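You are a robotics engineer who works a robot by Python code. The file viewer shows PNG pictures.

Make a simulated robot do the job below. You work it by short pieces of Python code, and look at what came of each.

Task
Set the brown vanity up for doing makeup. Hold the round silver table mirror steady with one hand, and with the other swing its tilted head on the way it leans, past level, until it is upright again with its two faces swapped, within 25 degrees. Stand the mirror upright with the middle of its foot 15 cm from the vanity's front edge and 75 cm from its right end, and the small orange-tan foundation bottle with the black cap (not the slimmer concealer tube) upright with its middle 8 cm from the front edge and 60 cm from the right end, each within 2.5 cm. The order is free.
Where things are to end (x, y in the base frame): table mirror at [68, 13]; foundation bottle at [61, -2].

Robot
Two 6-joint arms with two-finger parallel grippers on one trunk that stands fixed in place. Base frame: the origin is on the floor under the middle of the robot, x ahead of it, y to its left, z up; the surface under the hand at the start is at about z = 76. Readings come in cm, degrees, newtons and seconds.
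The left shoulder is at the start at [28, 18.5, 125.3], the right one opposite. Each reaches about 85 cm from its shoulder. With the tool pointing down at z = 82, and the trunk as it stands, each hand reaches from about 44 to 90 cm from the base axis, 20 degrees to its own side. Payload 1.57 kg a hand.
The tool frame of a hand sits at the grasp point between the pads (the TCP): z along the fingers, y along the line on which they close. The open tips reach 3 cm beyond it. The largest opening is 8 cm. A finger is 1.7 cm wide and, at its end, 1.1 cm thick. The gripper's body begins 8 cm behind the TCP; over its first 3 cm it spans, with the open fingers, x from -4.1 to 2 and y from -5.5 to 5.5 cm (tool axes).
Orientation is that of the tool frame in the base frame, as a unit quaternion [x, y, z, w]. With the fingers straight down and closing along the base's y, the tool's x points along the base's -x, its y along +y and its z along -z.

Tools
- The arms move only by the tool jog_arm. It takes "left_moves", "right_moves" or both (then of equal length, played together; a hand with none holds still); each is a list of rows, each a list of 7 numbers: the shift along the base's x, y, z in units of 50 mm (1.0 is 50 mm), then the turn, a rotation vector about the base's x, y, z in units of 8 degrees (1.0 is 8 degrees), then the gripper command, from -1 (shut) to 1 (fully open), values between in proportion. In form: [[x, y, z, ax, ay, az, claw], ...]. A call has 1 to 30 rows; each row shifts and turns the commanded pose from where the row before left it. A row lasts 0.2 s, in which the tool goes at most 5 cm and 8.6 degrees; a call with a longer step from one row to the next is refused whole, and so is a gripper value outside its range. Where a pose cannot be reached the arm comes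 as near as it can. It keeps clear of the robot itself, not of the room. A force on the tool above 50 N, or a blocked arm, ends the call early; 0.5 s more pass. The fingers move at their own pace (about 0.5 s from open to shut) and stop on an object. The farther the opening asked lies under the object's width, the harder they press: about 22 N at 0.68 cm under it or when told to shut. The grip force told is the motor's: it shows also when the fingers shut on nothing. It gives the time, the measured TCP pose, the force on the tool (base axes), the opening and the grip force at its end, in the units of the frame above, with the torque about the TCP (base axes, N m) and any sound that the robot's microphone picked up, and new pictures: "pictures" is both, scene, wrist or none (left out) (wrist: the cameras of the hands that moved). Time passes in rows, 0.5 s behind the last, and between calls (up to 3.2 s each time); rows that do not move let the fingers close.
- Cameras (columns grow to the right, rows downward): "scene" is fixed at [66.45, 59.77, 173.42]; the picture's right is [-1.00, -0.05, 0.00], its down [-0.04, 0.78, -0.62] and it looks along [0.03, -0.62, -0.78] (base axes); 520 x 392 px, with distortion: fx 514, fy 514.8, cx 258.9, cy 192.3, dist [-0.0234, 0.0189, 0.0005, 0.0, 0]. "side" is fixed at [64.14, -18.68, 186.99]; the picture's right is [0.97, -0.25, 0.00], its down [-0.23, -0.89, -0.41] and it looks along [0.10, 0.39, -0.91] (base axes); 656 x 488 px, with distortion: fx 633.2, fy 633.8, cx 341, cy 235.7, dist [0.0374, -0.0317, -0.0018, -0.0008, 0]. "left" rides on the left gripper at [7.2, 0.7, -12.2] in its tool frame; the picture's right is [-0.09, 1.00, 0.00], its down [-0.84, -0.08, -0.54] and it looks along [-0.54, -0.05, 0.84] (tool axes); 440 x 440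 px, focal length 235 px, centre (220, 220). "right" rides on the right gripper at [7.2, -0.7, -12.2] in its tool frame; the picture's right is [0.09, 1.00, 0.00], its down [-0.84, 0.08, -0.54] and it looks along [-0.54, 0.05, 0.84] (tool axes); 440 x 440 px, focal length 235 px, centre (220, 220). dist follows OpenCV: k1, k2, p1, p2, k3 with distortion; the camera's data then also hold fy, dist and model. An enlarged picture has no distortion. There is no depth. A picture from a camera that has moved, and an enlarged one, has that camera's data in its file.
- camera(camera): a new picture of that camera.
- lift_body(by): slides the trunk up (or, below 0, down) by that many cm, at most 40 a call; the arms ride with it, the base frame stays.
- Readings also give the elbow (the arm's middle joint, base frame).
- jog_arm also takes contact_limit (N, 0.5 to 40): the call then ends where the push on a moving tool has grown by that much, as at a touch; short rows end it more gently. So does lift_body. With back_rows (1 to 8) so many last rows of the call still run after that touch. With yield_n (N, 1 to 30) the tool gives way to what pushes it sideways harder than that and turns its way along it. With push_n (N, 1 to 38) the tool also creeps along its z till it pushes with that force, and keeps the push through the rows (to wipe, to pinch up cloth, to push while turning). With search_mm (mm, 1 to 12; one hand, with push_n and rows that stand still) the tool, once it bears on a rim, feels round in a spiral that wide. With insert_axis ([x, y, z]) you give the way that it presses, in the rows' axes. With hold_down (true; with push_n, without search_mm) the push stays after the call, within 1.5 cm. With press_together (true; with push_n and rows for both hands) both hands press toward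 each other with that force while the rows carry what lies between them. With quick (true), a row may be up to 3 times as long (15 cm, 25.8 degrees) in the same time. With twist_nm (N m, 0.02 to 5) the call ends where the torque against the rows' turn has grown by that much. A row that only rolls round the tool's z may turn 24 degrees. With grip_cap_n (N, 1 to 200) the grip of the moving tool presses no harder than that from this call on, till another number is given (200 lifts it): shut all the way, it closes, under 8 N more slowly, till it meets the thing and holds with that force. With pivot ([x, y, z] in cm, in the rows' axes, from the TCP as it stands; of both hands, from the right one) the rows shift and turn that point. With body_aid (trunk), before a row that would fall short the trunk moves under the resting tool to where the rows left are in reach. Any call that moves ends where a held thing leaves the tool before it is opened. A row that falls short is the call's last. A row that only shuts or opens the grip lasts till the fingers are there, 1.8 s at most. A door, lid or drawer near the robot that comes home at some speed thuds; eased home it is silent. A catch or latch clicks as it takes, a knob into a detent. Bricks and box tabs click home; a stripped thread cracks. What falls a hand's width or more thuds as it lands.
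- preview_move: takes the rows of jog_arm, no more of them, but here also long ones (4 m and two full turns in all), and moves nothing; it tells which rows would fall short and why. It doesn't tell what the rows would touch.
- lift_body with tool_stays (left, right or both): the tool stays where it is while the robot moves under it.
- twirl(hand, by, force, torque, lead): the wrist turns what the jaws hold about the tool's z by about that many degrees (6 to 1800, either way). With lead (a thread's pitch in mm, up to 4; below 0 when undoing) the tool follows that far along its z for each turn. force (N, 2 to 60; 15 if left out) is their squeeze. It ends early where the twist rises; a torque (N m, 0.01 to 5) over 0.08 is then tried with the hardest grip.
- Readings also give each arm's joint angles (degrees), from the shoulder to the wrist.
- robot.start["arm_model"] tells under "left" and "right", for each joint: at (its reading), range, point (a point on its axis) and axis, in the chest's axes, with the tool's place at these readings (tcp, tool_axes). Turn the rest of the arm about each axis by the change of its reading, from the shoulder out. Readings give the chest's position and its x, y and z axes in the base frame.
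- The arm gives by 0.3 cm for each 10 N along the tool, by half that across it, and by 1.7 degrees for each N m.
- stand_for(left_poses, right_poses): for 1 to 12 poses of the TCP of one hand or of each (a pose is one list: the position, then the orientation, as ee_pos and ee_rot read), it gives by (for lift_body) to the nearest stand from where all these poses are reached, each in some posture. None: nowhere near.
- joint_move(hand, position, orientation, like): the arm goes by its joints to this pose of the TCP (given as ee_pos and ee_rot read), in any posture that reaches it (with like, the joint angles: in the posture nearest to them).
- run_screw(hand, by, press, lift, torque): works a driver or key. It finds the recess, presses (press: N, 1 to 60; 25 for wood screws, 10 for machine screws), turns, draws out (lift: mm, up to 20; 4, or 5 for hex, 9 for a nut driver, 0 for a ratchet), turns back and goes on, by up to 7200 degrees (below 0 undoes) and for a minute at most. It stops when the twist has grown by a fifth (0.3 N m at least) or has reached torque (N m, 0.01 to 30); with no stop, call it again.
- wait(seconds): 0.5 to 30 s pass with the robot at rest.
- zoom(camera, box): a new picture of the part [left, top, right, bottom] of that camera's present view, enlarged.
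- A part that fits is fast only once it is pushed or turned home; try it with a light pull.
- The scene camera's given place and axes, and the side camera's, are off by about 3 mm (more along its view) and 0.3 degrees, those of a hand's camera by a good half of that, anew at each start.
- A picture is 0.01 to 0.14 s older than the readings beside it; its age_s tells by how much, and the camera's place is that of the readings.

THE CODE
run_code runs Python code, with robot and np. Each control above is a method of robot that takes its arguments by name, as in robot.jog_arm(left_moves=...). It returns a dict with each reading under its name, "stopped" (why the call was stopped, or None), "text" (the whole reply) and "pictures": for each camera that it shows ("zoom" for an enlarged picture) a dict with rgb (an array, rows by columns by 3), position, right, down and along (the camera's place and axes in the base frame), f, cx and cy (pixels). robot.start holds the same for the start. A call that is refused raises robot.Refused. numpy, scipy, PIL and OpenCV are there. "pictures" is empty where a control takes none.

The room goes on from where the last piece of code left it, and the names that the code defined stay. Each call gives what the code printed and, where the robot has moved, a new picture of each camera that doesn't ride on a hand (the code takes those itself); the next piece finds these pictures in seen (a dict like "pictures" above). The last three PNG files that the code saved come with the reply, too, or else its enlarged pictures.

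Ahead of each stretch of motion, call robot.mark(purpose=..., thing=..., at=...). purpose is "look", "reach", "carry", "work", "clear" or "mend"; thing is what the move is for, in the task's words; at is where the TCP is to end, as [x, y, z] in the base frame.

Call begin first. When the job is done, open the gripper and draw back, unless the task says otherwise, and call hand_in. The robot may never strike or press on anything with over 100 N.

Request:
begin()

```text
The code runs in /workdir/runs/start0.
t: 0.0
left_ee_pos: [52.79, 30.5, 135.23]
left_ee_rot: [0.0, 1.0, 0.0, -0.001]
left_force: [0.1, 0.1, 0.6]
left_wrist_torque: [-0.01, -0.02, 0.02]
left_grip_width: 8.01
left_finger_force: 0.1
left_joint angles: [26.1, -9.4, 0.0, 107.3, 0.0, 82.1, -26.1]
left_elbow: [26.28, 17.8, 158.16]
right_ee_pos: [58.96, -15.29, 134.45]
right_ee_rot: [0.001, 1.0, 0.0, 0.0]
right_force: [1.2, -0.6, 0.1]
right_wrist_torque: [0.01, 0.02, 0.0]
right_grip_width: 8.02
right_finger_force: 0.1
right_joint angles: [-6.0, -3.1, 0.0, 102.5, 0.0, 80.5, 6.0]
right_elbow: [29.91, -18.47, 158.26]
trunk travel left (down, up): [-84.8, 14.2]
chest position: [28.03, 0.06, 125.25]
chest axes: [[1.0, -0.0002, -0.0001], [0.0002, 1.0, 0.0], [0.0001, 0.0, 1.0]]
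at 0 s; pictures: scene, side
```

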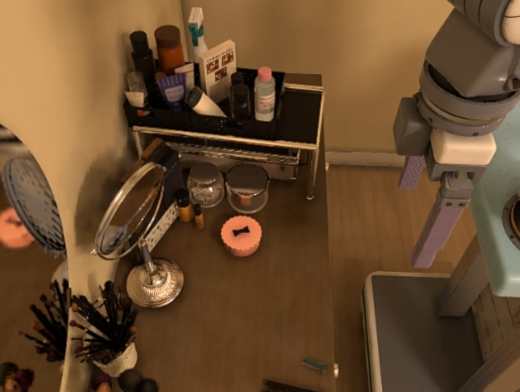

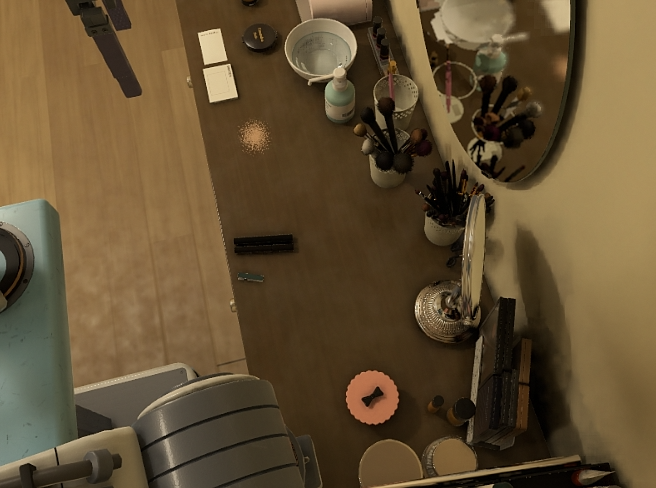

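```python
print(robot.start.keys())
print(robot.start["arm_model"])
from PIL import Image
def save(p,name): Image.fromarray(p['rgb']).save(name)
r=robot.zoom(camera="scene",box=[70,130,250,320]); 
print(r['text']); print({k:v for k,v in r['pictures']['zoom'].items() if k!='rgb'}, r['pictures']['zoom']['rgb'].shape)
z1=r['pictures']['zoom']; save(z1,'z1.png')
r=robot.zoom(camera="side",box=[380,180,560,360]); z2=r['pictures']['zoom']; save(z2,'z2.png')
r=robot.zoom(camera="side",box=[400,360,520,480]); z3=r['pictures']['zoom']; save(z3,'z3.png')
```

```text
dict_keys(['stopped', 'text', 't', 'left_ee_pos', 'left_ee_rot', 'left_force', 'left_wrist_torque', 'left_grip_width', 'left_finger_force', 'left_joint angles', 'left_elbow', 'right_ee_pos', 'right_ee_rot', 'right_force', 'right_wrist_torque', 'right_grip_width', 'right_finger_force', 'right_joint angles', 'right_elbow', 'trunk travel left (down, up)', 'chest position', 'chest axes', 'pictures', 'arm_model'])
{'left': {'at': [26.09, -9.42, 0.0, 107.32, -0.01, 82.1, -26.1], 'range': [[-112.0, 112.0], [-18.0, 155.0], [0.0, 0.0], [2.0, 147.0], [-164.0, 164.0], [-115.0, 115.0], [-172.0, 172.0]], 'point': [[-0.01, 18.5, -9.99], [-0.01, 18.5, 0.01], [-1.46, 17.79, 9.74], [-1.7, 17.67, 33.01], [7.04, 21.95, 35.24], [24.66, 30.58, 32.52], [24.66, 30.58, 25.52]], 'axis': [[-0.0001, 0.0, 1.0], [-0.4398, 0.8981, 0.0], [0.0, 0.0, 0.0], [-0.4398, 0.8981, 0.0], [-0.8896, -0.4356, 0.1375], [-0.4398, 0.8981, 0.0001], [0.0, -0.0001, 1.0]], 'slides': [False, False, False, False, False, False, False], 'tcp': [24.66, 30.58, 10.02], 'tool_axes': [[-1.0, 0.0002, 0.0], [0.0002, 1.0, 0.0001], [0.0, 0.0001, -1.0]]}, 'right': {'at': [-5.98, -3.08, 0.0, 102.52, -0.01, 80.53, 6.03], 'range': [[-112.0, 112.0], [-18.0, 155.0], [0.0, 0.0], [2.0, 147.0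], [-164.0, 164.0], [-115.0, 115.0], [-172.0, 172.0]], 'point': [[-0.01, -18.5, -9.99], [-0.01, -18.5, 0.01], [-0.54, -18.56, 9.86], [1.76, -18.32, 33.01], [11.49, -17.3, 34.99], [30.93, -15.26, 31.73], [30.93, -15.26, 24.73]], 'axis': [[0.0001, 0.0, -1.0], [-0.1042, 0.9946, 0.0], [0.0, 0.0, 0.0], [-0.1042, 0.9946, 0.0], [0.9811, 0.1028, -0.1641], [-0.1043, 0.9945, -0.0002], [0.0004, -0.0002, -1.0]], 'slides': [False, False, False, False, False, False, False], 'tcp': [30.94, -15.26, 9.23], 'tool_axes': [[-1.0, 0.0007, -0.0004], [0.0007, 1.0, -0.0002], [0.0004, -0.0002, -1.0]]}}
2.06 times; it has an f, cx and cy of its own
{'position': array([ 66.45,  59.77, 173.42]), 'right': array([-0.9988, -0.0489,  0.    ]), 'down': array([-0.0383,  0.7836, -0.6201]), 'along': array([ 0.0303, -0.6193, -0.7845]), 'f': 1057.3, 'cx': 464.0, 'cy': 128.3, 'age_s': 0.11} (392, 520, 3)
at 0 s; pictures: z1.png, z2.png, z3.png
```

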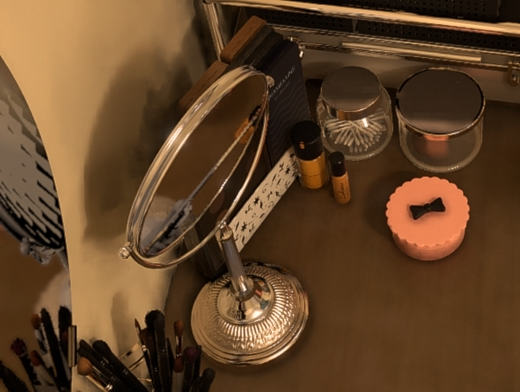

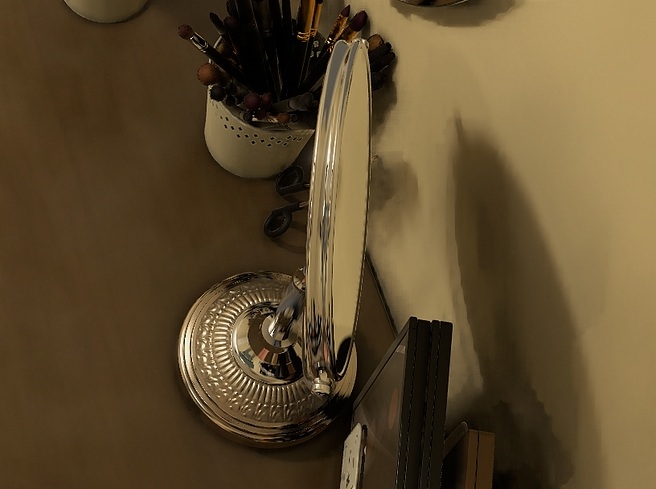

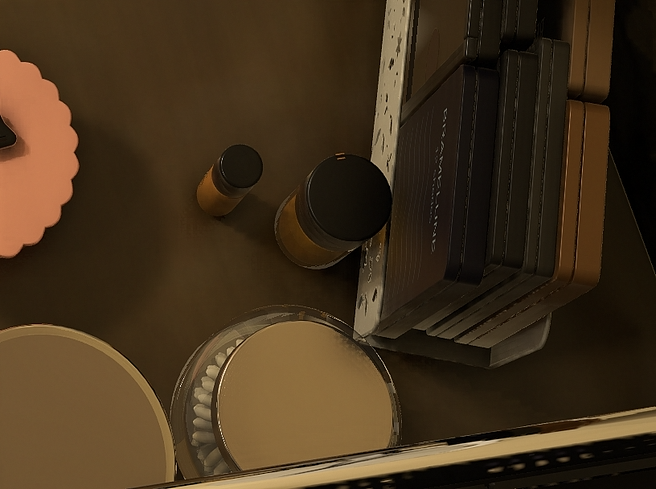

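```python
import cv2
from scipy.spatial.transform import Rotation as Rot
def ray(p,u,v):
    d=np.array(p['right'])*(u-p['cx'])/p['f']+np.array(p['down'])*(v-p['cy'])/p.get('fy',p['f'])+np.array(p['along'])
    return np.array(p['position'],float),d/np.linalg.norm(d)
def onz(p,u,v,z):
    o,d=ray(p,u,v); return o+d*(z-o[2])/d[2]
def tri(*obs):
    A=np.zeros((3,3));b=np.zeros(3);R=[]
    for p,u,v in obs:
        o,d=ray(p,u,v);M=np.eye(3)-np.outer(d,d);A+=M;b+=M@o;R.append((o,M))
    x=np.linalg.solve(A,b)
    return x.round(2),[round(float(np.linalg.norm(M@(x-o))),2) for o,M in R]
def proj(p,X):
    X=np.atleast_2d(X)-np.array(p['position'])
    z=X@np.array(p['along'])
    return np.stack([p['cx']+p['f']*(X@np.array(p['right']))/z,p['cy']+p.get('fy',p['f'])*(X@np.array(p['down']))/z],1)
def big(p,name,s=2):
    im=Image.fromarray(p['rgb']); im.resize((im.width*s,im.height*s),Image.LANCZOS).save(name)
def zm(cam,box):
    return robot.zoom(camera=cam,box=box)['pictures']['zoom']
sA=zm("scene",[75,155,205,270]); big(sA,'a.png')
sB=zm("scene",[110,235,200,315]); big(sB,'b.png')
dA=zm("side",[420,185,540,345]); big(dA,'c.png')
print({k:v for k,v in robot.start['pictures']['side'].items() if k!='rgb'})
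```

```text
{'position': array([ 64.14, -18.68, 186.99]), 'right': array([ 0.9689, -0.2474,  0.    ]), 'down': array([-0.2262, -0.8857, -0.4054]), 'along': array([ 0.1003,  0.3928, -0.9142]), 'f': 633.2, 'cx': 341.0, 'cy': 235.7, 'fy': 633.8, 'dist': array([ 0.0374, -0.0317, -0.0018, -0.0008,  0.    ]), 'model': 'radial', 'age_s': 0.099}
at 0 s; pictures: a.png, b.png, c.png
```

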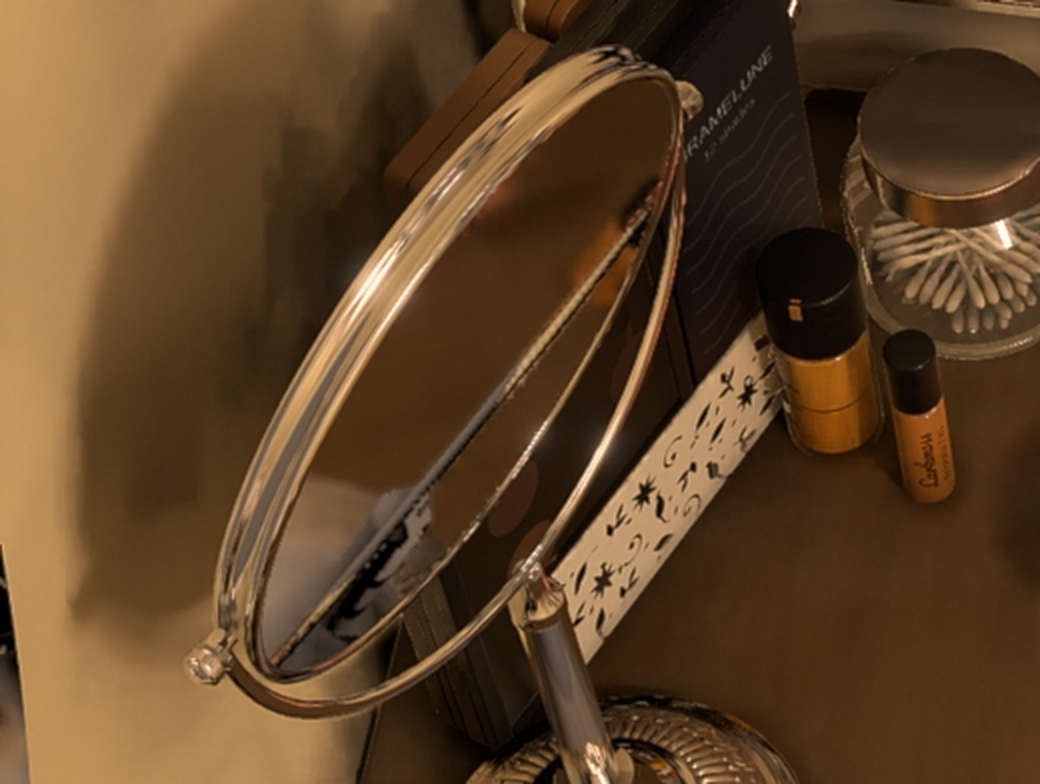

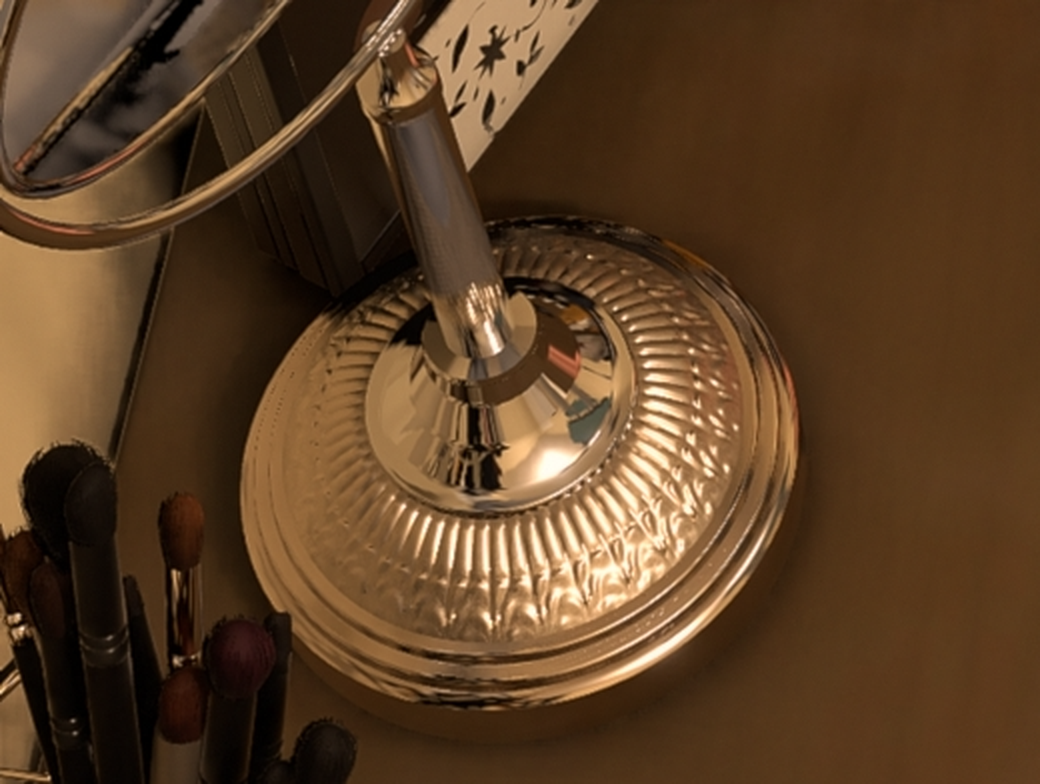

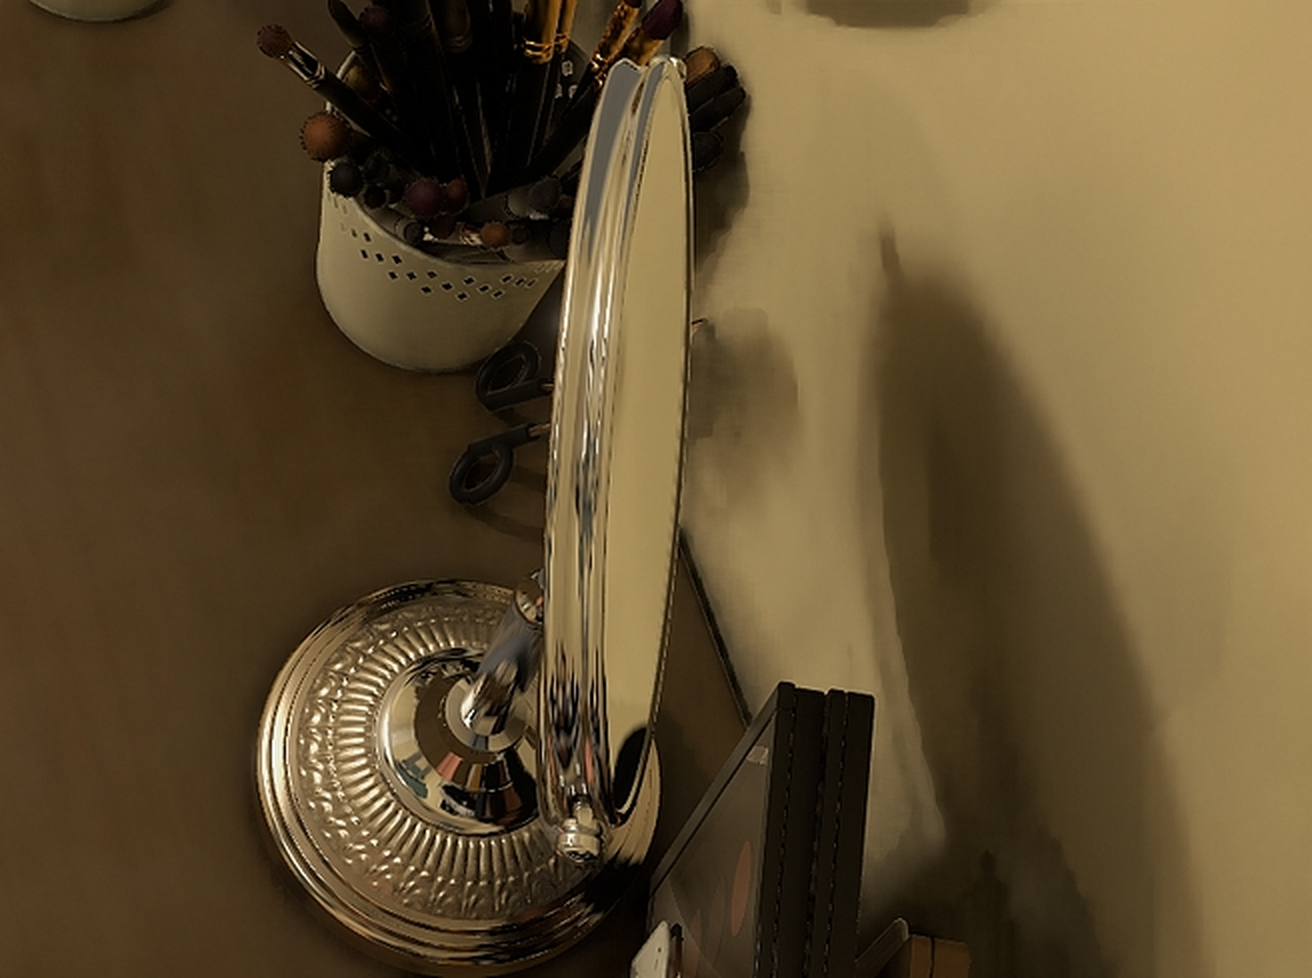

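```python
print('knob R',tri((sA,690/2,98/2),(dA,580/2,842/2)))
print('knob L',tri((sA,205/2,662/2),(dA,672/2,70/2)))
print('stem top',tri((sB,400/2,85/2),(dA,535/2,598/2)))
print('stem bottom',tri((sB,480/2,330/2),(dA,487/2,712/2)))
print('foot',tri((sB,520/2,462/2),(dA,458/2,778/2)))
print('bottle cap',tri((sA,808/2,268/2),(z3,348,197)))
print('conc cap',tri((sA,909/2,349/2),(z3,241,166)))
for u,v in [(241,490),(800,430),(500,712),(560,215)]: print(onz(sB,u/2,v/2,76.5))
for u,v in [(254,770),(661,790),(450,580),(460,978)]: print(onz(dA,u/2,v/2,76.5))
S=robot.start['pictures']['scene'];D=robot.start['pictures']['side']
for u,v in [(180,0),(210,170),(245,360)]: print(onz(D,u,v,76))
for u,v in [(325,170),(333,390)]: print(onz(S,u,v,76))
```

```text
knob R (array([ 86.46,   0.33, 103.75]), [0.21, 0.21])
knob L (array([ 94.93,  18.05, 103.66]), [0.19, 0.19])
stem top (array([90.57,  9.28, 92.78]), [0.06, 0.06])
stem bottom (array([90.73,  9.18, 83.4 ]), [0.16, 0.16])
foot (array([90.82,  9.05, 77.54]), [0.11, 0.11])
bottle cap (array([86.65, -8.39, 85.34]), [0.11, 0.11])
conc cap (array([83.23, -6.13, 84.25]), [0.12, 0.12])
[96.84726852  9.47530706 76.5       ]
[85.03147159  7.44237978 76.5       ]
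[90.36439915 14.33653543 76.5       ]
[91.15085991  2.32506648 76.5       ]
[85.40818367 11.0475464  76.5       ]
[96.88930265  7.48167454 76.5       ]
[92.90394935 15.29962845 76.5       ]
[89.35848563  3.57432412 76.5       ]
[55.13559014 95.45667165 76.        ]
[54.3789848  49.50342666 76.        ]
[53.98065528  9.98110527 76.        ]
[ 54.04349216 -25.03512476  76.        ]
[54.21829054 28.76924075 76.        ]
at 0 s; pictures: none, as the robot has not moved
```

```python
L0=robot.camera(camera="left")['pictures']['left'];R0=robot.camera(camera="right")['pictures']['right']
big(L0,'a.png');big(R0,'b.png');big(D,'c.png')
print({k:v for k,v in R0.items() if k!='rgb'})
```

```text
{'position': array([ 51.84, -15.87, 146.64]), 'right': array([-0.0904,  0.9959, -0.001 ]), 'down': array([0.8377, 0.0766, 0.5409]), 'along': array([ 0.5387,  0.0481, -0.8412]), 'f': 234.8, 'cx': 220.0, 'cy': 220.0, 'age_s': 0.113}
at 0 s; pictures: a.png, b.png, c.png
```

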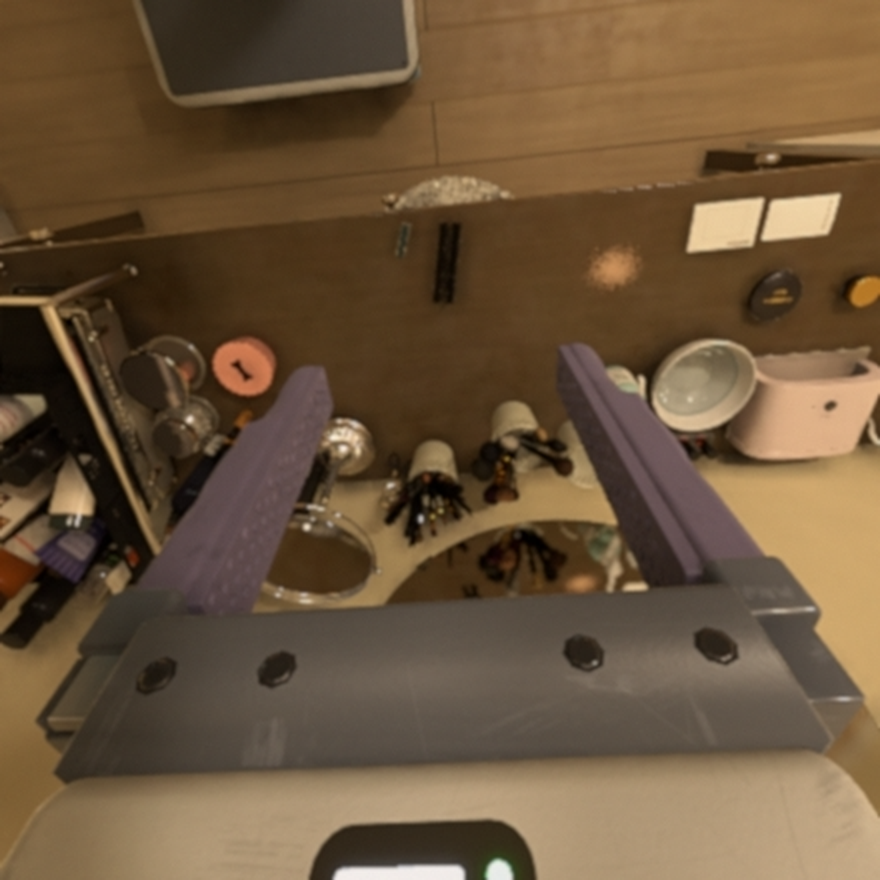

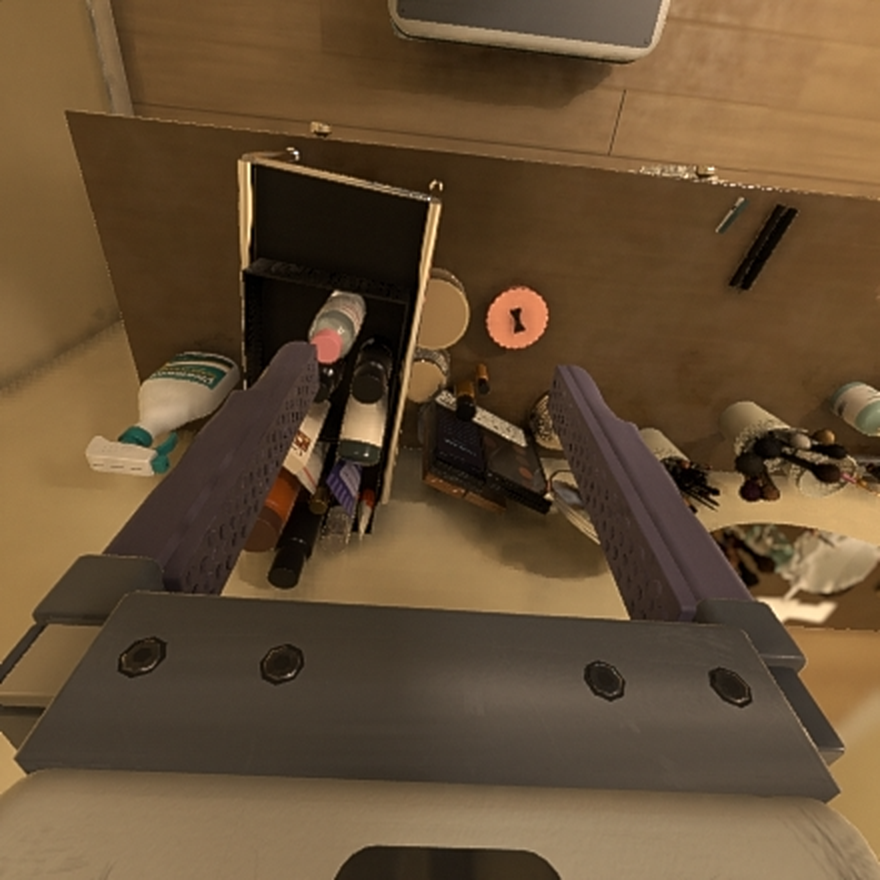

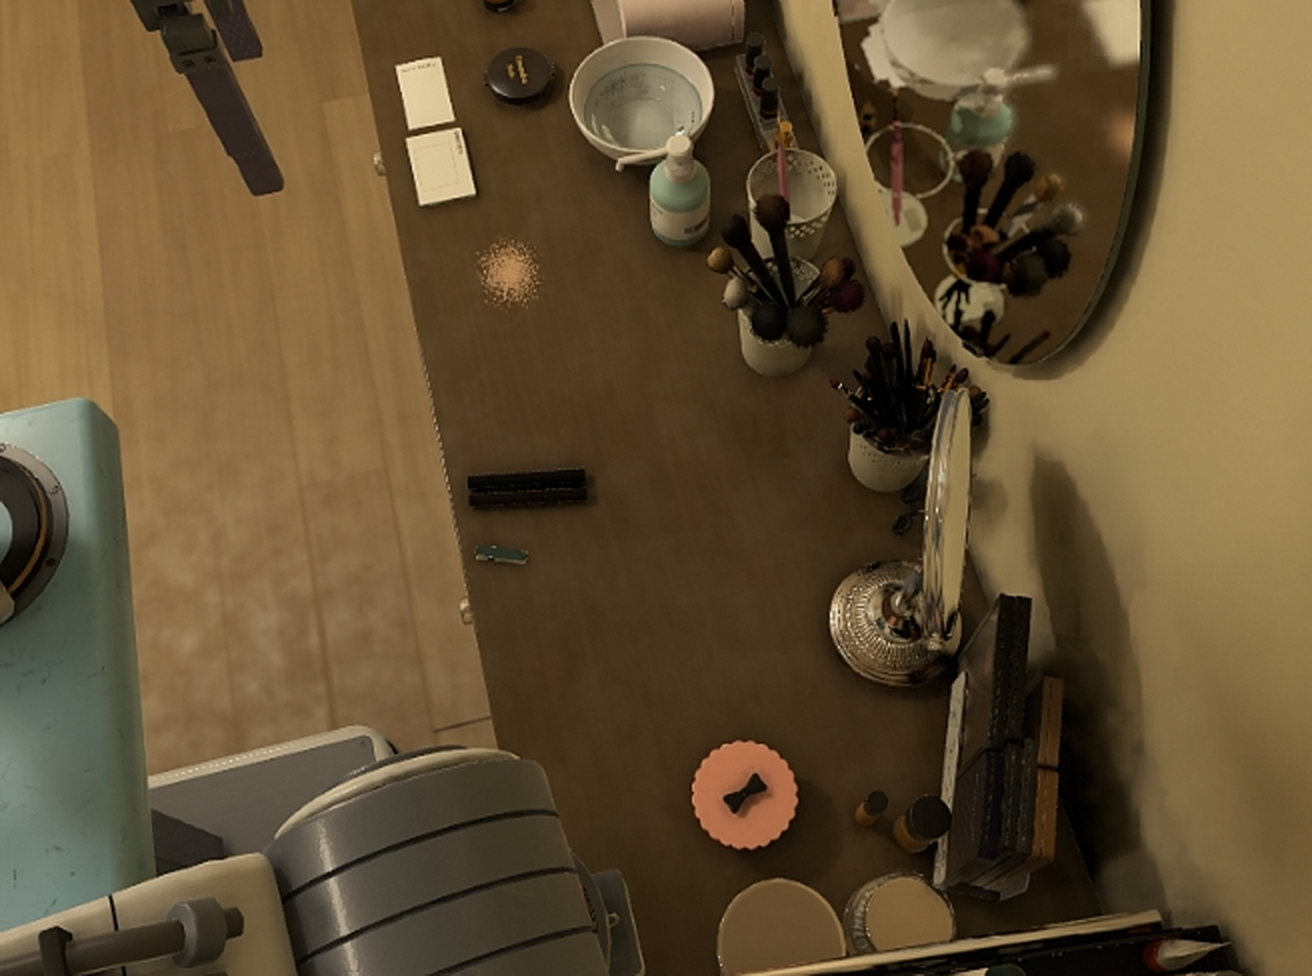

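```python
from PIL import ImageDraw
from scipy.optimize import least_squares
def circ(C,psi,th,r,off,n=180):
    a=np.array([np.cos(np.radians(psi)),np.sin(np.radians(psi)),0]); f=np.array([-a[1],a[0],0]); Z=np.array([0,0,1.])
    t=np.radians(th); u=f*np.sin(t)+Z*np.cos(t); m=-f*np.cos(t)+Z*np.sin(t)
    ph=np.linspace(0,2*np.pi,n)
    return np.array(C)+off*m+r*(np.outer(np.cos(ph),a)+np.outer(np.sin(ph),u))
front_s=np.array([(640,80),(560,123),(480,205),(400,318),(330,430),(280,530),(258,620),(282,672),(350,652),(430,575),(500,485),(570,385),(630,270),(668,160),(670,105)])/2
back_d=np.array([(668,72),(648,130),(630,240),(617,400),(609,560),(610,720),(622,812),(645,745),(668,600),(683,440),(689,280),(686,140)])/2
def res(x):
    C=x[:3];psi,th,r,h=x[3:7]
    out=[]
    for p,pts,off in[(sA,front_s,-h),(dA,back_d,h)]:
        q=proj(p,circ(C,psi,th,r,off,2000))
        out+=list(np.min(np.linalg.norm(q[None]-pts[:,None],axis=2),1))
    out+=list((C-np.array([90.7,9.2,103.7]))*10)+[(psi-64.5)*1]
    return np.array(out)
s=least_squares(res,[90.7,9.2,103.7,64.5,14,8.3,0.7]);print(s.x.round(2),np.abs(s.fun).max())
def overlay(p,curves,name,s=2):
    im=Image.fromarray(p['rgb']); im=im.resize((im.width*s,im.height*s),Image.LANCZOS); d=ImageDraw.Draw(im)
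    for c,col in curves:
        q=proj(p,c)*s
        if len(q)>1: d.line([tuple(x) for x in q],fill=col,width=1)
        else: d.ellipse([q[0,0]-3,q[0,1]-3,q[0,0]+3,q[0,1]+3],outline=col)
    im.save(name)
x=s.x
overlay(sA,[(circ(x[:3],x[3],x[4],x[5],-x[6]),'lime'),(circ(x[:3],x[3],x[4],x[5],x[6]),'cyan')],'a.png')
sC=zm("scene",[125,120,285,260]); big(sC,'b.png')
dC=zm("side",[330,280,560,488]); big(dC,'c.png')
```

```text
[ 90.72   9.24 103.7   65.33  14.7    8.52   0.7 ] 2.218989204813717
at 0 s; pictures: a.png, b.png, c.png
```

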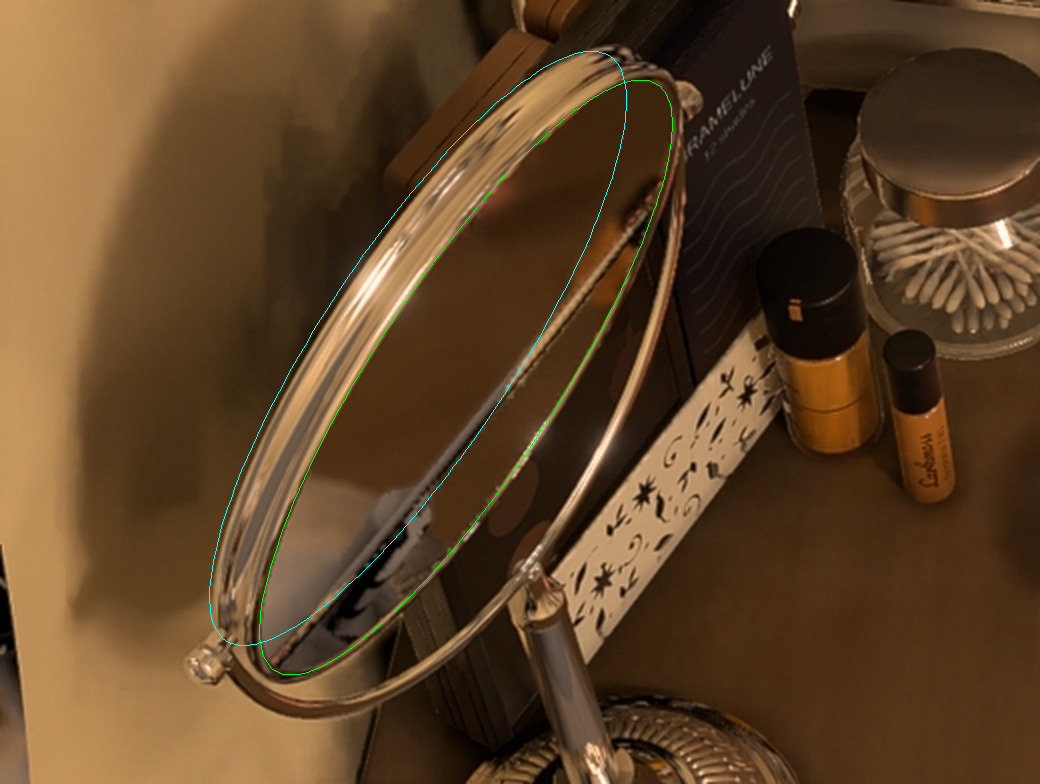

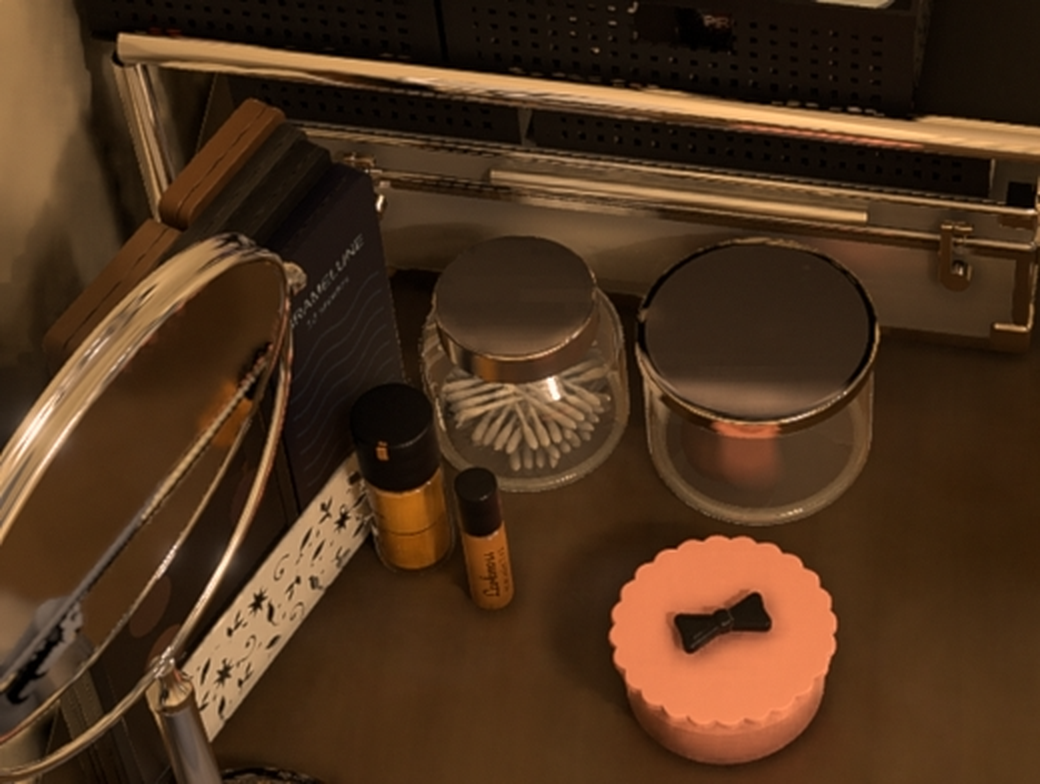

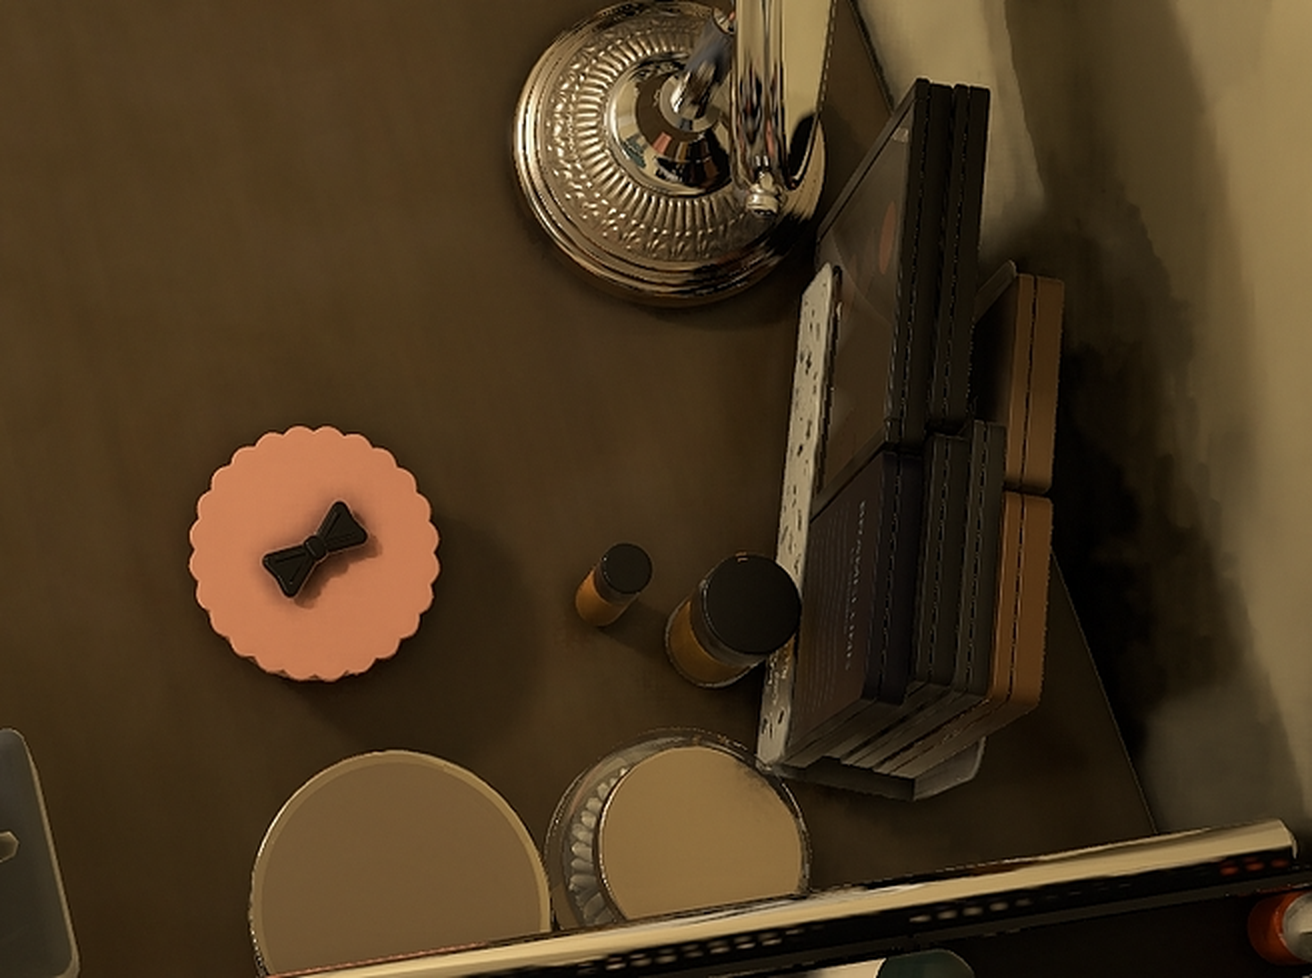

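```python
h=lambda p,u,v:(p,u/2,v/2)
print('pink bow',tri(h(sC,722,619),h(dC,316,547)))
print('jar lid',tri(h(sC,515,297),h(dC,702,845)))
print('jar2 lid',tri(h(sC,757,330),h(dC,402,900)))
print('palette front top corner -y',tri(h(sC,371,177),h(dC,866,698)))
print('brown pal far corner',tri(h(sC,250,98),h(dC,1040,708)))
print('rack end',tri(h(sC,120,47),h(dC,1290,838)))
print('rack front corner',tri((S,318,147),h(R0,436,200)))
print('rack foot',tri((S,310,197),h(R0,437,186)))
print('clip',tri((S,315,365),h(D,501,555)))
print('mark on cap',tri(h(sA,796,303),(z3,340,157)))
print('cap low edge',onz(sA,820/2,358/2,82),onz(sA,820/2,358/2,82.5))
for z in (75.5,76,76.5,77): print(z,'bottle base',onz(sA,835/2,420/2,z),onz(z3,316,228,z), 'conc',onz(sA,930/2,484/2,z),onz(z3,217,196,z))
print('cap dia',np.linalg.norm(onz(z3,305,197,85.3)-onz(z3,392,197,85.3)))
for z in (90,92,94): print('pal +y corner',onz(dC,920/2,80/2,z))
print('stem dia', np.linalg.norm(onz(sB,405/2,220/2,87.5)-onz(sB,478/2,200/2,87.5)))
sD=zm("scene",[50,260,200,392]); big(sD,'a.png')
dD=zm("side",[340,80,520,270]); big(dD,'b.png')
sE=zm("scene",[360,0,520,280]); big(sE,'c.png')
```

```text
pink bow (array([73.52, -2.38, 81.1 ]), [0.16, 0.16])
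jar lid (array([ 82.74, -15.18,  84.77]), [0.17, 0.17])
jar2 lid (array([ 72.9 , -14.35,  84.24]), [0.19, 0.19])
palette front top corner -y (array([ 87.07, -12.76,  94.28]), [0.17, 0.17])
brown pal far corner (array([ 91.45, -14.42,  96.54]), [0.05, 0.05])
rack end (array([ 97.99, -19.6 ,  93.81]), [0.13, 0.13])
rack front corner (array([ 57.35, -15.9 ,  93.74]), [0.25, 0.25])
rack foot (array([ 57.56, -15.93,  76.35]), [0.38, 0.38])
clip (array([57.74, 24.59, 76.91]), [0.19, 0.19])
mark on cap (array([86.81, -6.89, 85.43]), [0.12, 0.12])
cap low edge [86.37151451 -7.26749961 82.        ] [86.26255851 -6.90085391 82.5       ]
75.5 bottle base [86.90275671 -9.41828826 75.5       ] [87.24527296 -8.25743383 75.5       ] conc [83.31948706 -6.92330112 75.5       ] [83.6322407  -5.98662649 75.5       ]
76 bottle base [86.79832066 -9.06499839 76.        ] [87.14165258 -8.30417599 76.        ] conc [83.23334793 -6.58275118 76.        ] [83.54482371 -6.04355256 76.        ]
76.5 bottle base [86.6938846  -8.71170852 76.5       ] [87.0380322  -8.35091815 76.5       ] conc [83.1472088  -6.24220123 76.5       ] [83.45740672 -6.10047862 76.5       ]
77 bottle base [86.58944855 -8.35841865 77.        ] [86.93441181 -8.3976603  77.        ] conc [83.06106967 -5.90165129 77.        ] [83.36998973 -6.15740468 77.        ]
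cap dia 3.333436846010747
pal +y corner [96.96948228  6.23139979 90.        ]
pal +y corner [96.29251595  5.71770973 92.        ]
pal +y corner [95.61554961  5.20401966 94.        ]
stem dia 1.4611561703054572
at 0 s; pictures: a.png, b.png, c.png
```

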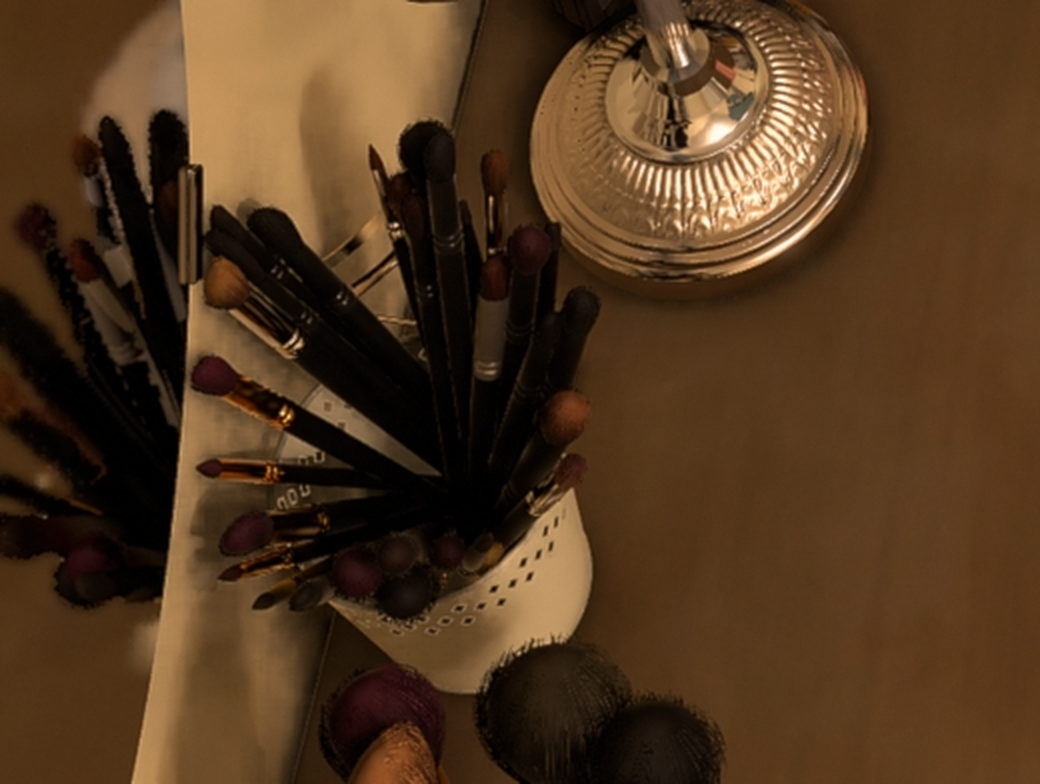

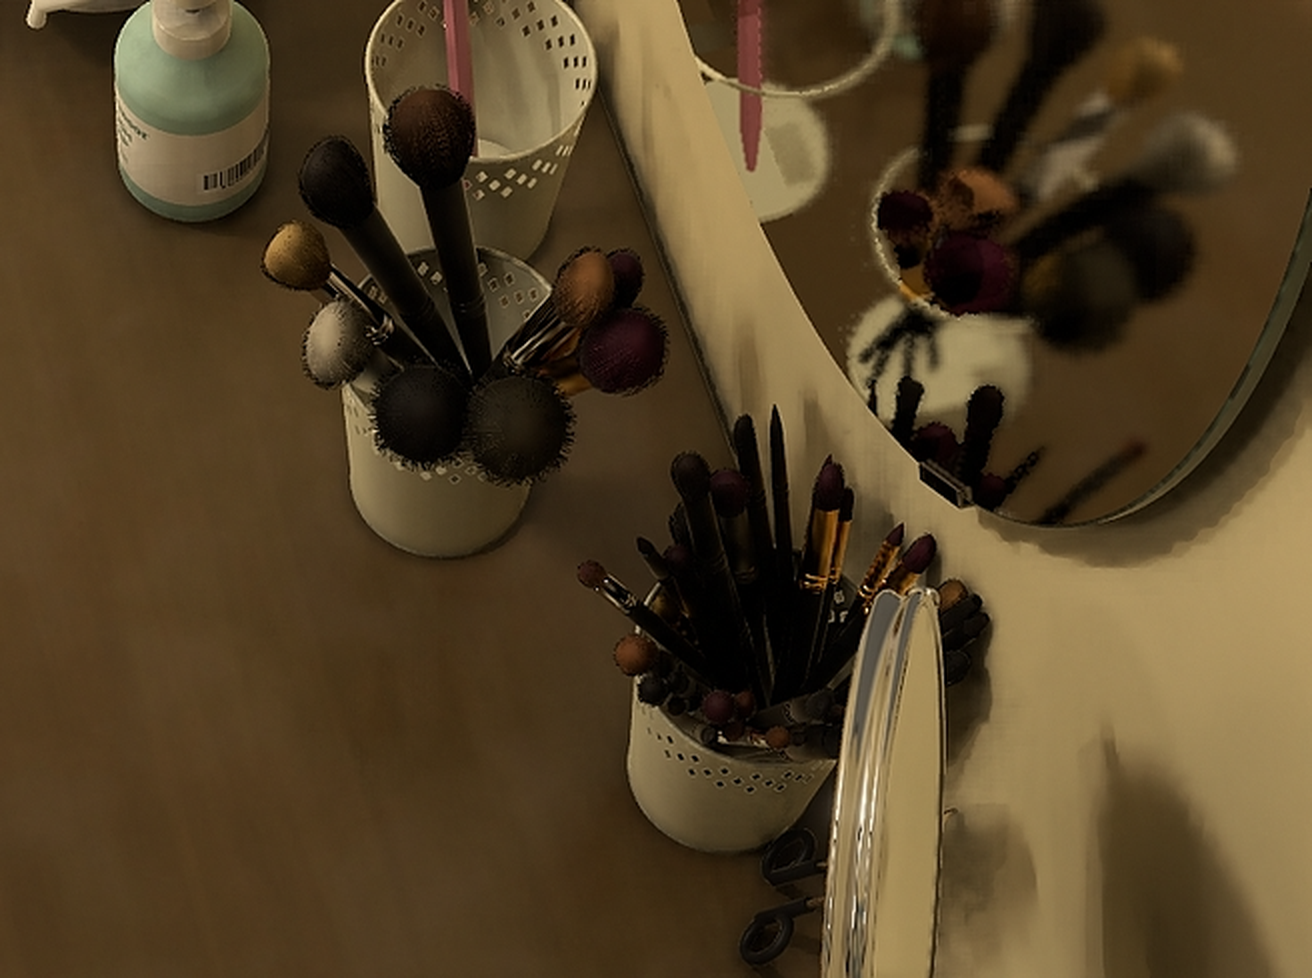

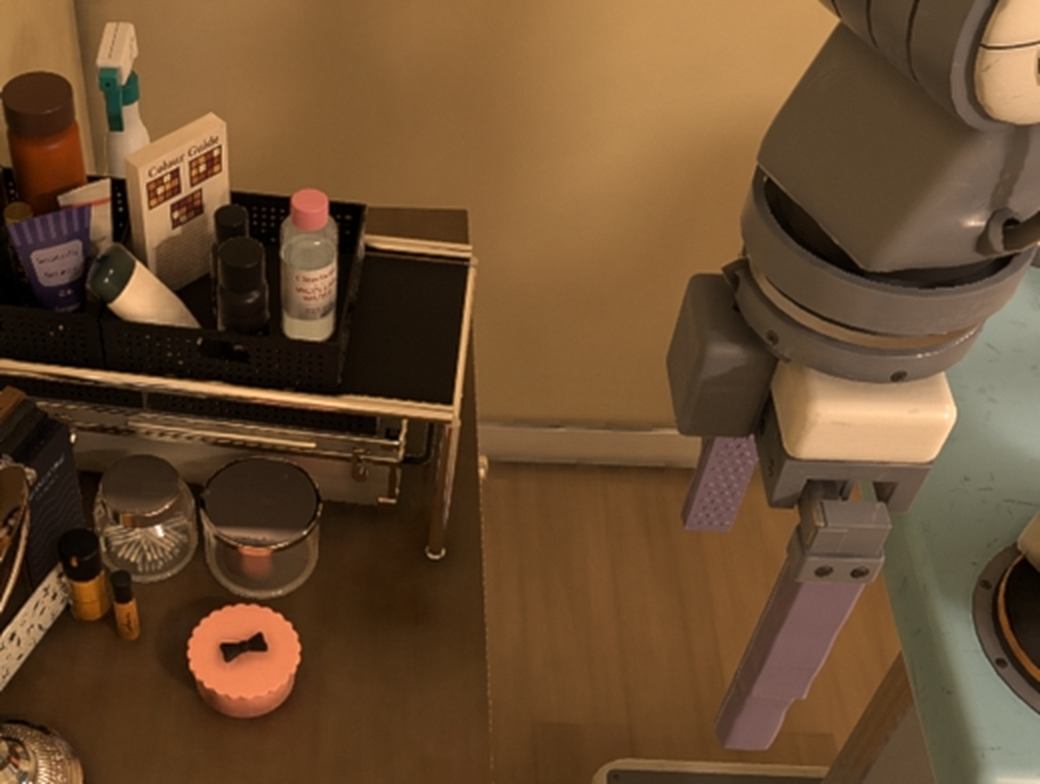

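```python
from scipy.spatial.transform import Slerp
from scipy.interpolate import CubicSpline, PchipInterpolator
def ori(p,psi):
    p,psi=np.radians([p,psi]); z=np.array([np.cos(p)*np.cos(psi),np.cos(p)*np.sin(psi),-np.sin(p)]); y=np.array([-np.sin(psi),np.cos(psi),0])
    return Rot.from_matrix(np.stack([np.cross(y,z),y,z],1))
st=dict(robot.start)
def upd(r):
    global st
    st.update({k:v for k,v in r.items()}); return r
def pose(hand): return np.array(st[hand+'_ee_pos'],float),Rot.from_quat(st[hand+'_ee_rot'])
G=lambda w: float(np.clip(w/4-1,-1,1))
def to_rows(P0,R0_,Ps,Rs,gs):
    rows=[];p,r=P0,R0_
    for P,R,g in zip(Ps,Rs,gs):
        rows.append([*((P-p)/5),*(np.degrees((R*r.inv()).as_rotvec())/8),g]);p,r=P,R
    return [[float(v) for v in row] for row in rows]
def bez(ctrl,t):
    c=[np.array(x,float) for x in ctrl]
    while len(c)>1: c=[(1-t)*a+t*b for a,b in zip(c[:-1],c[1:])]
    return c[0]
def ease(n,a=0.2):
    t=(np.arange(n)+.5)/n; v=np.minimum(1,np.minimum(t/a,(1-t)/a)); s=np.cumsum(v); return s/s[-1]
def curve(hand,ctrl,R1,w0,w1,n,rot_end=1.0,start=None):
    P0,R0_=start or pose(hand)
    tt=np.linspace(0,1,400); pts=np.array([bez([P0]+list(ctrl),t) for t in tt]); L=np.r_[0,np.cumsum(np.linalg.norm(np.diff(pts,axis=0),axis=1))]
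    s=ease(n); Ps=[np.array([np.interp(x*L[-1],L,pts[:,k]) for k in range(3)]) for x in s]
    sl=Slerp([0,1],Rot.concatenate([R0_,R1])); Rs=[sl(min(1,x/rot_end)) for x in s]
    gs=[G(w0+(w1-w0)*min(1,x/0.7)) for x in s]
    return to_rows(P0,R0_,Ps,Rs,gs),Ps,Rs
def chk(rows):
    a=np.array(rows); print(len(rows),'rows; max step',(np.linalg.norm(a[:,:3],axis=1).max()*5).round(2),'max turn',(np.linalg.norm(a[:,3:6],axis=1).max()*8).round(2))
def boxpts(x,y,z,d=0.7):
    g=np.meshgrid(*[np.linspace(a,b,max(2,int((b-a)/d)+1)) for a,b in (x,y,z)]); return np.stack([k.ravel() for k in g],1)
def handpts(w):
    f=[boxpts((-.85,.85),(w/2,w/2+1.1),(0,3)),boxpts((-1.3,1.3),(w/2,w/2+1.5),(-8,0))]
    f=np.vstack(f); f=np.vstack([f,f*[1,-1,1]])
    wr=boxpts((-5,5),(-5,5),(-27,-14),1.0); wr=wr[np.hypot(wr[:,0],wr[:,1])<=5]
    return {'fing':f,'body':boxpts((-4.5,2.5),(-5.5,5.5),(-14,-8),1.0),'cam':boxpts((5,9.5),(-3,3),(-14.5,-10),1.0),'wrist':wr}
from scipy.spatial import cKDTree
def cyl(c,r,z0,z1):
    return np.array([[c[0]+rr*np.cos(a),c[1]+rr*np.sin(a),z] for z in np.linspace(z0,z1,int((z1-z0)/.5)+2) for rr in ((r,) if z<z1 else np.linspace(0,r,8)) for a in np.linspace(0,6.28,40)])
def mirror_pts(C,psi,th):
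    head=np.vstack([circ(C,psi,th,r,o,90) for r in np.linspace(.5,8.9,18) for o in(-.75,.75)])
    yoke=np.vstack([circ(C,psi,0,r,0,200)[96:] for r in (9.4,10,10.4)])
    return head,yoke
pal=np.array([np.r_[np.array([87.07,-12.76])+t*np.array([8.53,17.96])+d*np.array([.903,-.429]),z] for t in np.linspace(0,1,45) for d in np.linspace(0,5,8) for z in np.linspace(77,94.3 if d<1 else 96.6,36)])
rack=boxpts((57,98),(-38,-16),(92,94),1.0); items=boxpts((64,98),(-38,-19.5),(94,113),1.5)
C0=np.array([90.7,9.22,103.7])
hd,yk=mirror_pts(C0,65,14.7)
obs={'head':hd,'yoke':yk,'pal':pal,'rack':rack,'items':items,'pink':cyl((73.5,-2.4),4.3,76,81.2),'jar':cyl((82.75,-15.2),4.0,76,84.8),'jar2':cyl((72.9,-14.35),4.9,76,84.3),'conc':cyl((83.23,-6.13),.85,76,84.3),'bottle':cyl((86.65,-8.4),1.7,76,85.4)}
def clear(Ps,Rs,w,obs):
    H=handpts(w);out={}
    for k,o in obs.items():
        T=cKDTree(o);best=(99,)
        for i,(P,R) in enumerate(zip(Ps,Rs)):
            for hk,hp in H.items():
                d=T.query(R.apply(hp)+P,distance_upper_bound=15)[0].min()
                if d<best[0]: best=(round(float(d),1),hk,i)
        out[k]=best
    return out
Rg=ori(18,24); zg=Rg.as_matrix()[:,2]
Pg=np.array([90.68,9.22,88.0])-0.4*zg
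Ppre=Pg-7*zg
rows,Ps,Rs=curve('right',[[66,-2,108],Ppre-8*zg+[0,0,1]  ,Ppre],Rg,8,4.6,18,rot_end=0.9)
chk(rows);print(clear(Ps,Rs,4.6,obs));print(clear([Pg-2*zg,Pg],[Rg]*2,4.6,obs))
print(robot.preview_move(right_moves=rows+[[*(7*zg/5),0,0,0,G(4.6)],[-22.7/5,3.8/5,0,0,0,12/8,-1]])['text'])
Rb=ori(55,-25)
print(robot.stand_for(right_poses=[[*Pg,*Rg.as_quat()],[68,13,88,*ori(18,36).as_quat()],[86.3,-8.3,83.5,*Rb.as_quat()],[61,-2,83.5,*Rb.as_quat()]])['text'])
```

```text
18 rows; max step 3.9 max turn 5.8
{'head': (5.8, 'fing', 16), 'yoke': (3.9, 'fing', 16), 'pal': (6.1, 'fing', 17), 'rack': (7.5, 'wrist', 14), 'items': (8.8, 'body', 8), 'pink': (3.1, 'cam', 17), 'jar': (11.2, 'body', 17), 'jar2': (6.7, 'cam', 16), 'conc': (8.0, 'body', 17), 'bottle': (9.7, 'body', 17)}
{'head': (3.5, 'body', 1), 'yoke': (1.8, 'body', 1), 'pal': (2.3, 'fing', 1), 'rack': (9.8, 'wrist', 0), 'items': (12.8, 'wrist', 0), 'pink': (2.0, 'cam', 0), 'jar': (11.2, 'body', 1), 'jar2': (8.3, 'cam', 0), 'conc': (6.8, 'body', 0), 'bottle': (8.0, 'body', 1)}
right hand would fall short: row 8, 9, 10, 11, 12, 13, 14, 15, 16, 17, 18, 19, 20 (row 8: the arm can't take that pose from this posture; short by 1.8 cm and 3.0 degrees; another posture of the arm reaches the last pose; with body_aid the robot looks for a place from which the rows are in reach)
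by: -20.0
at 0 s; pictures: scene, side
```

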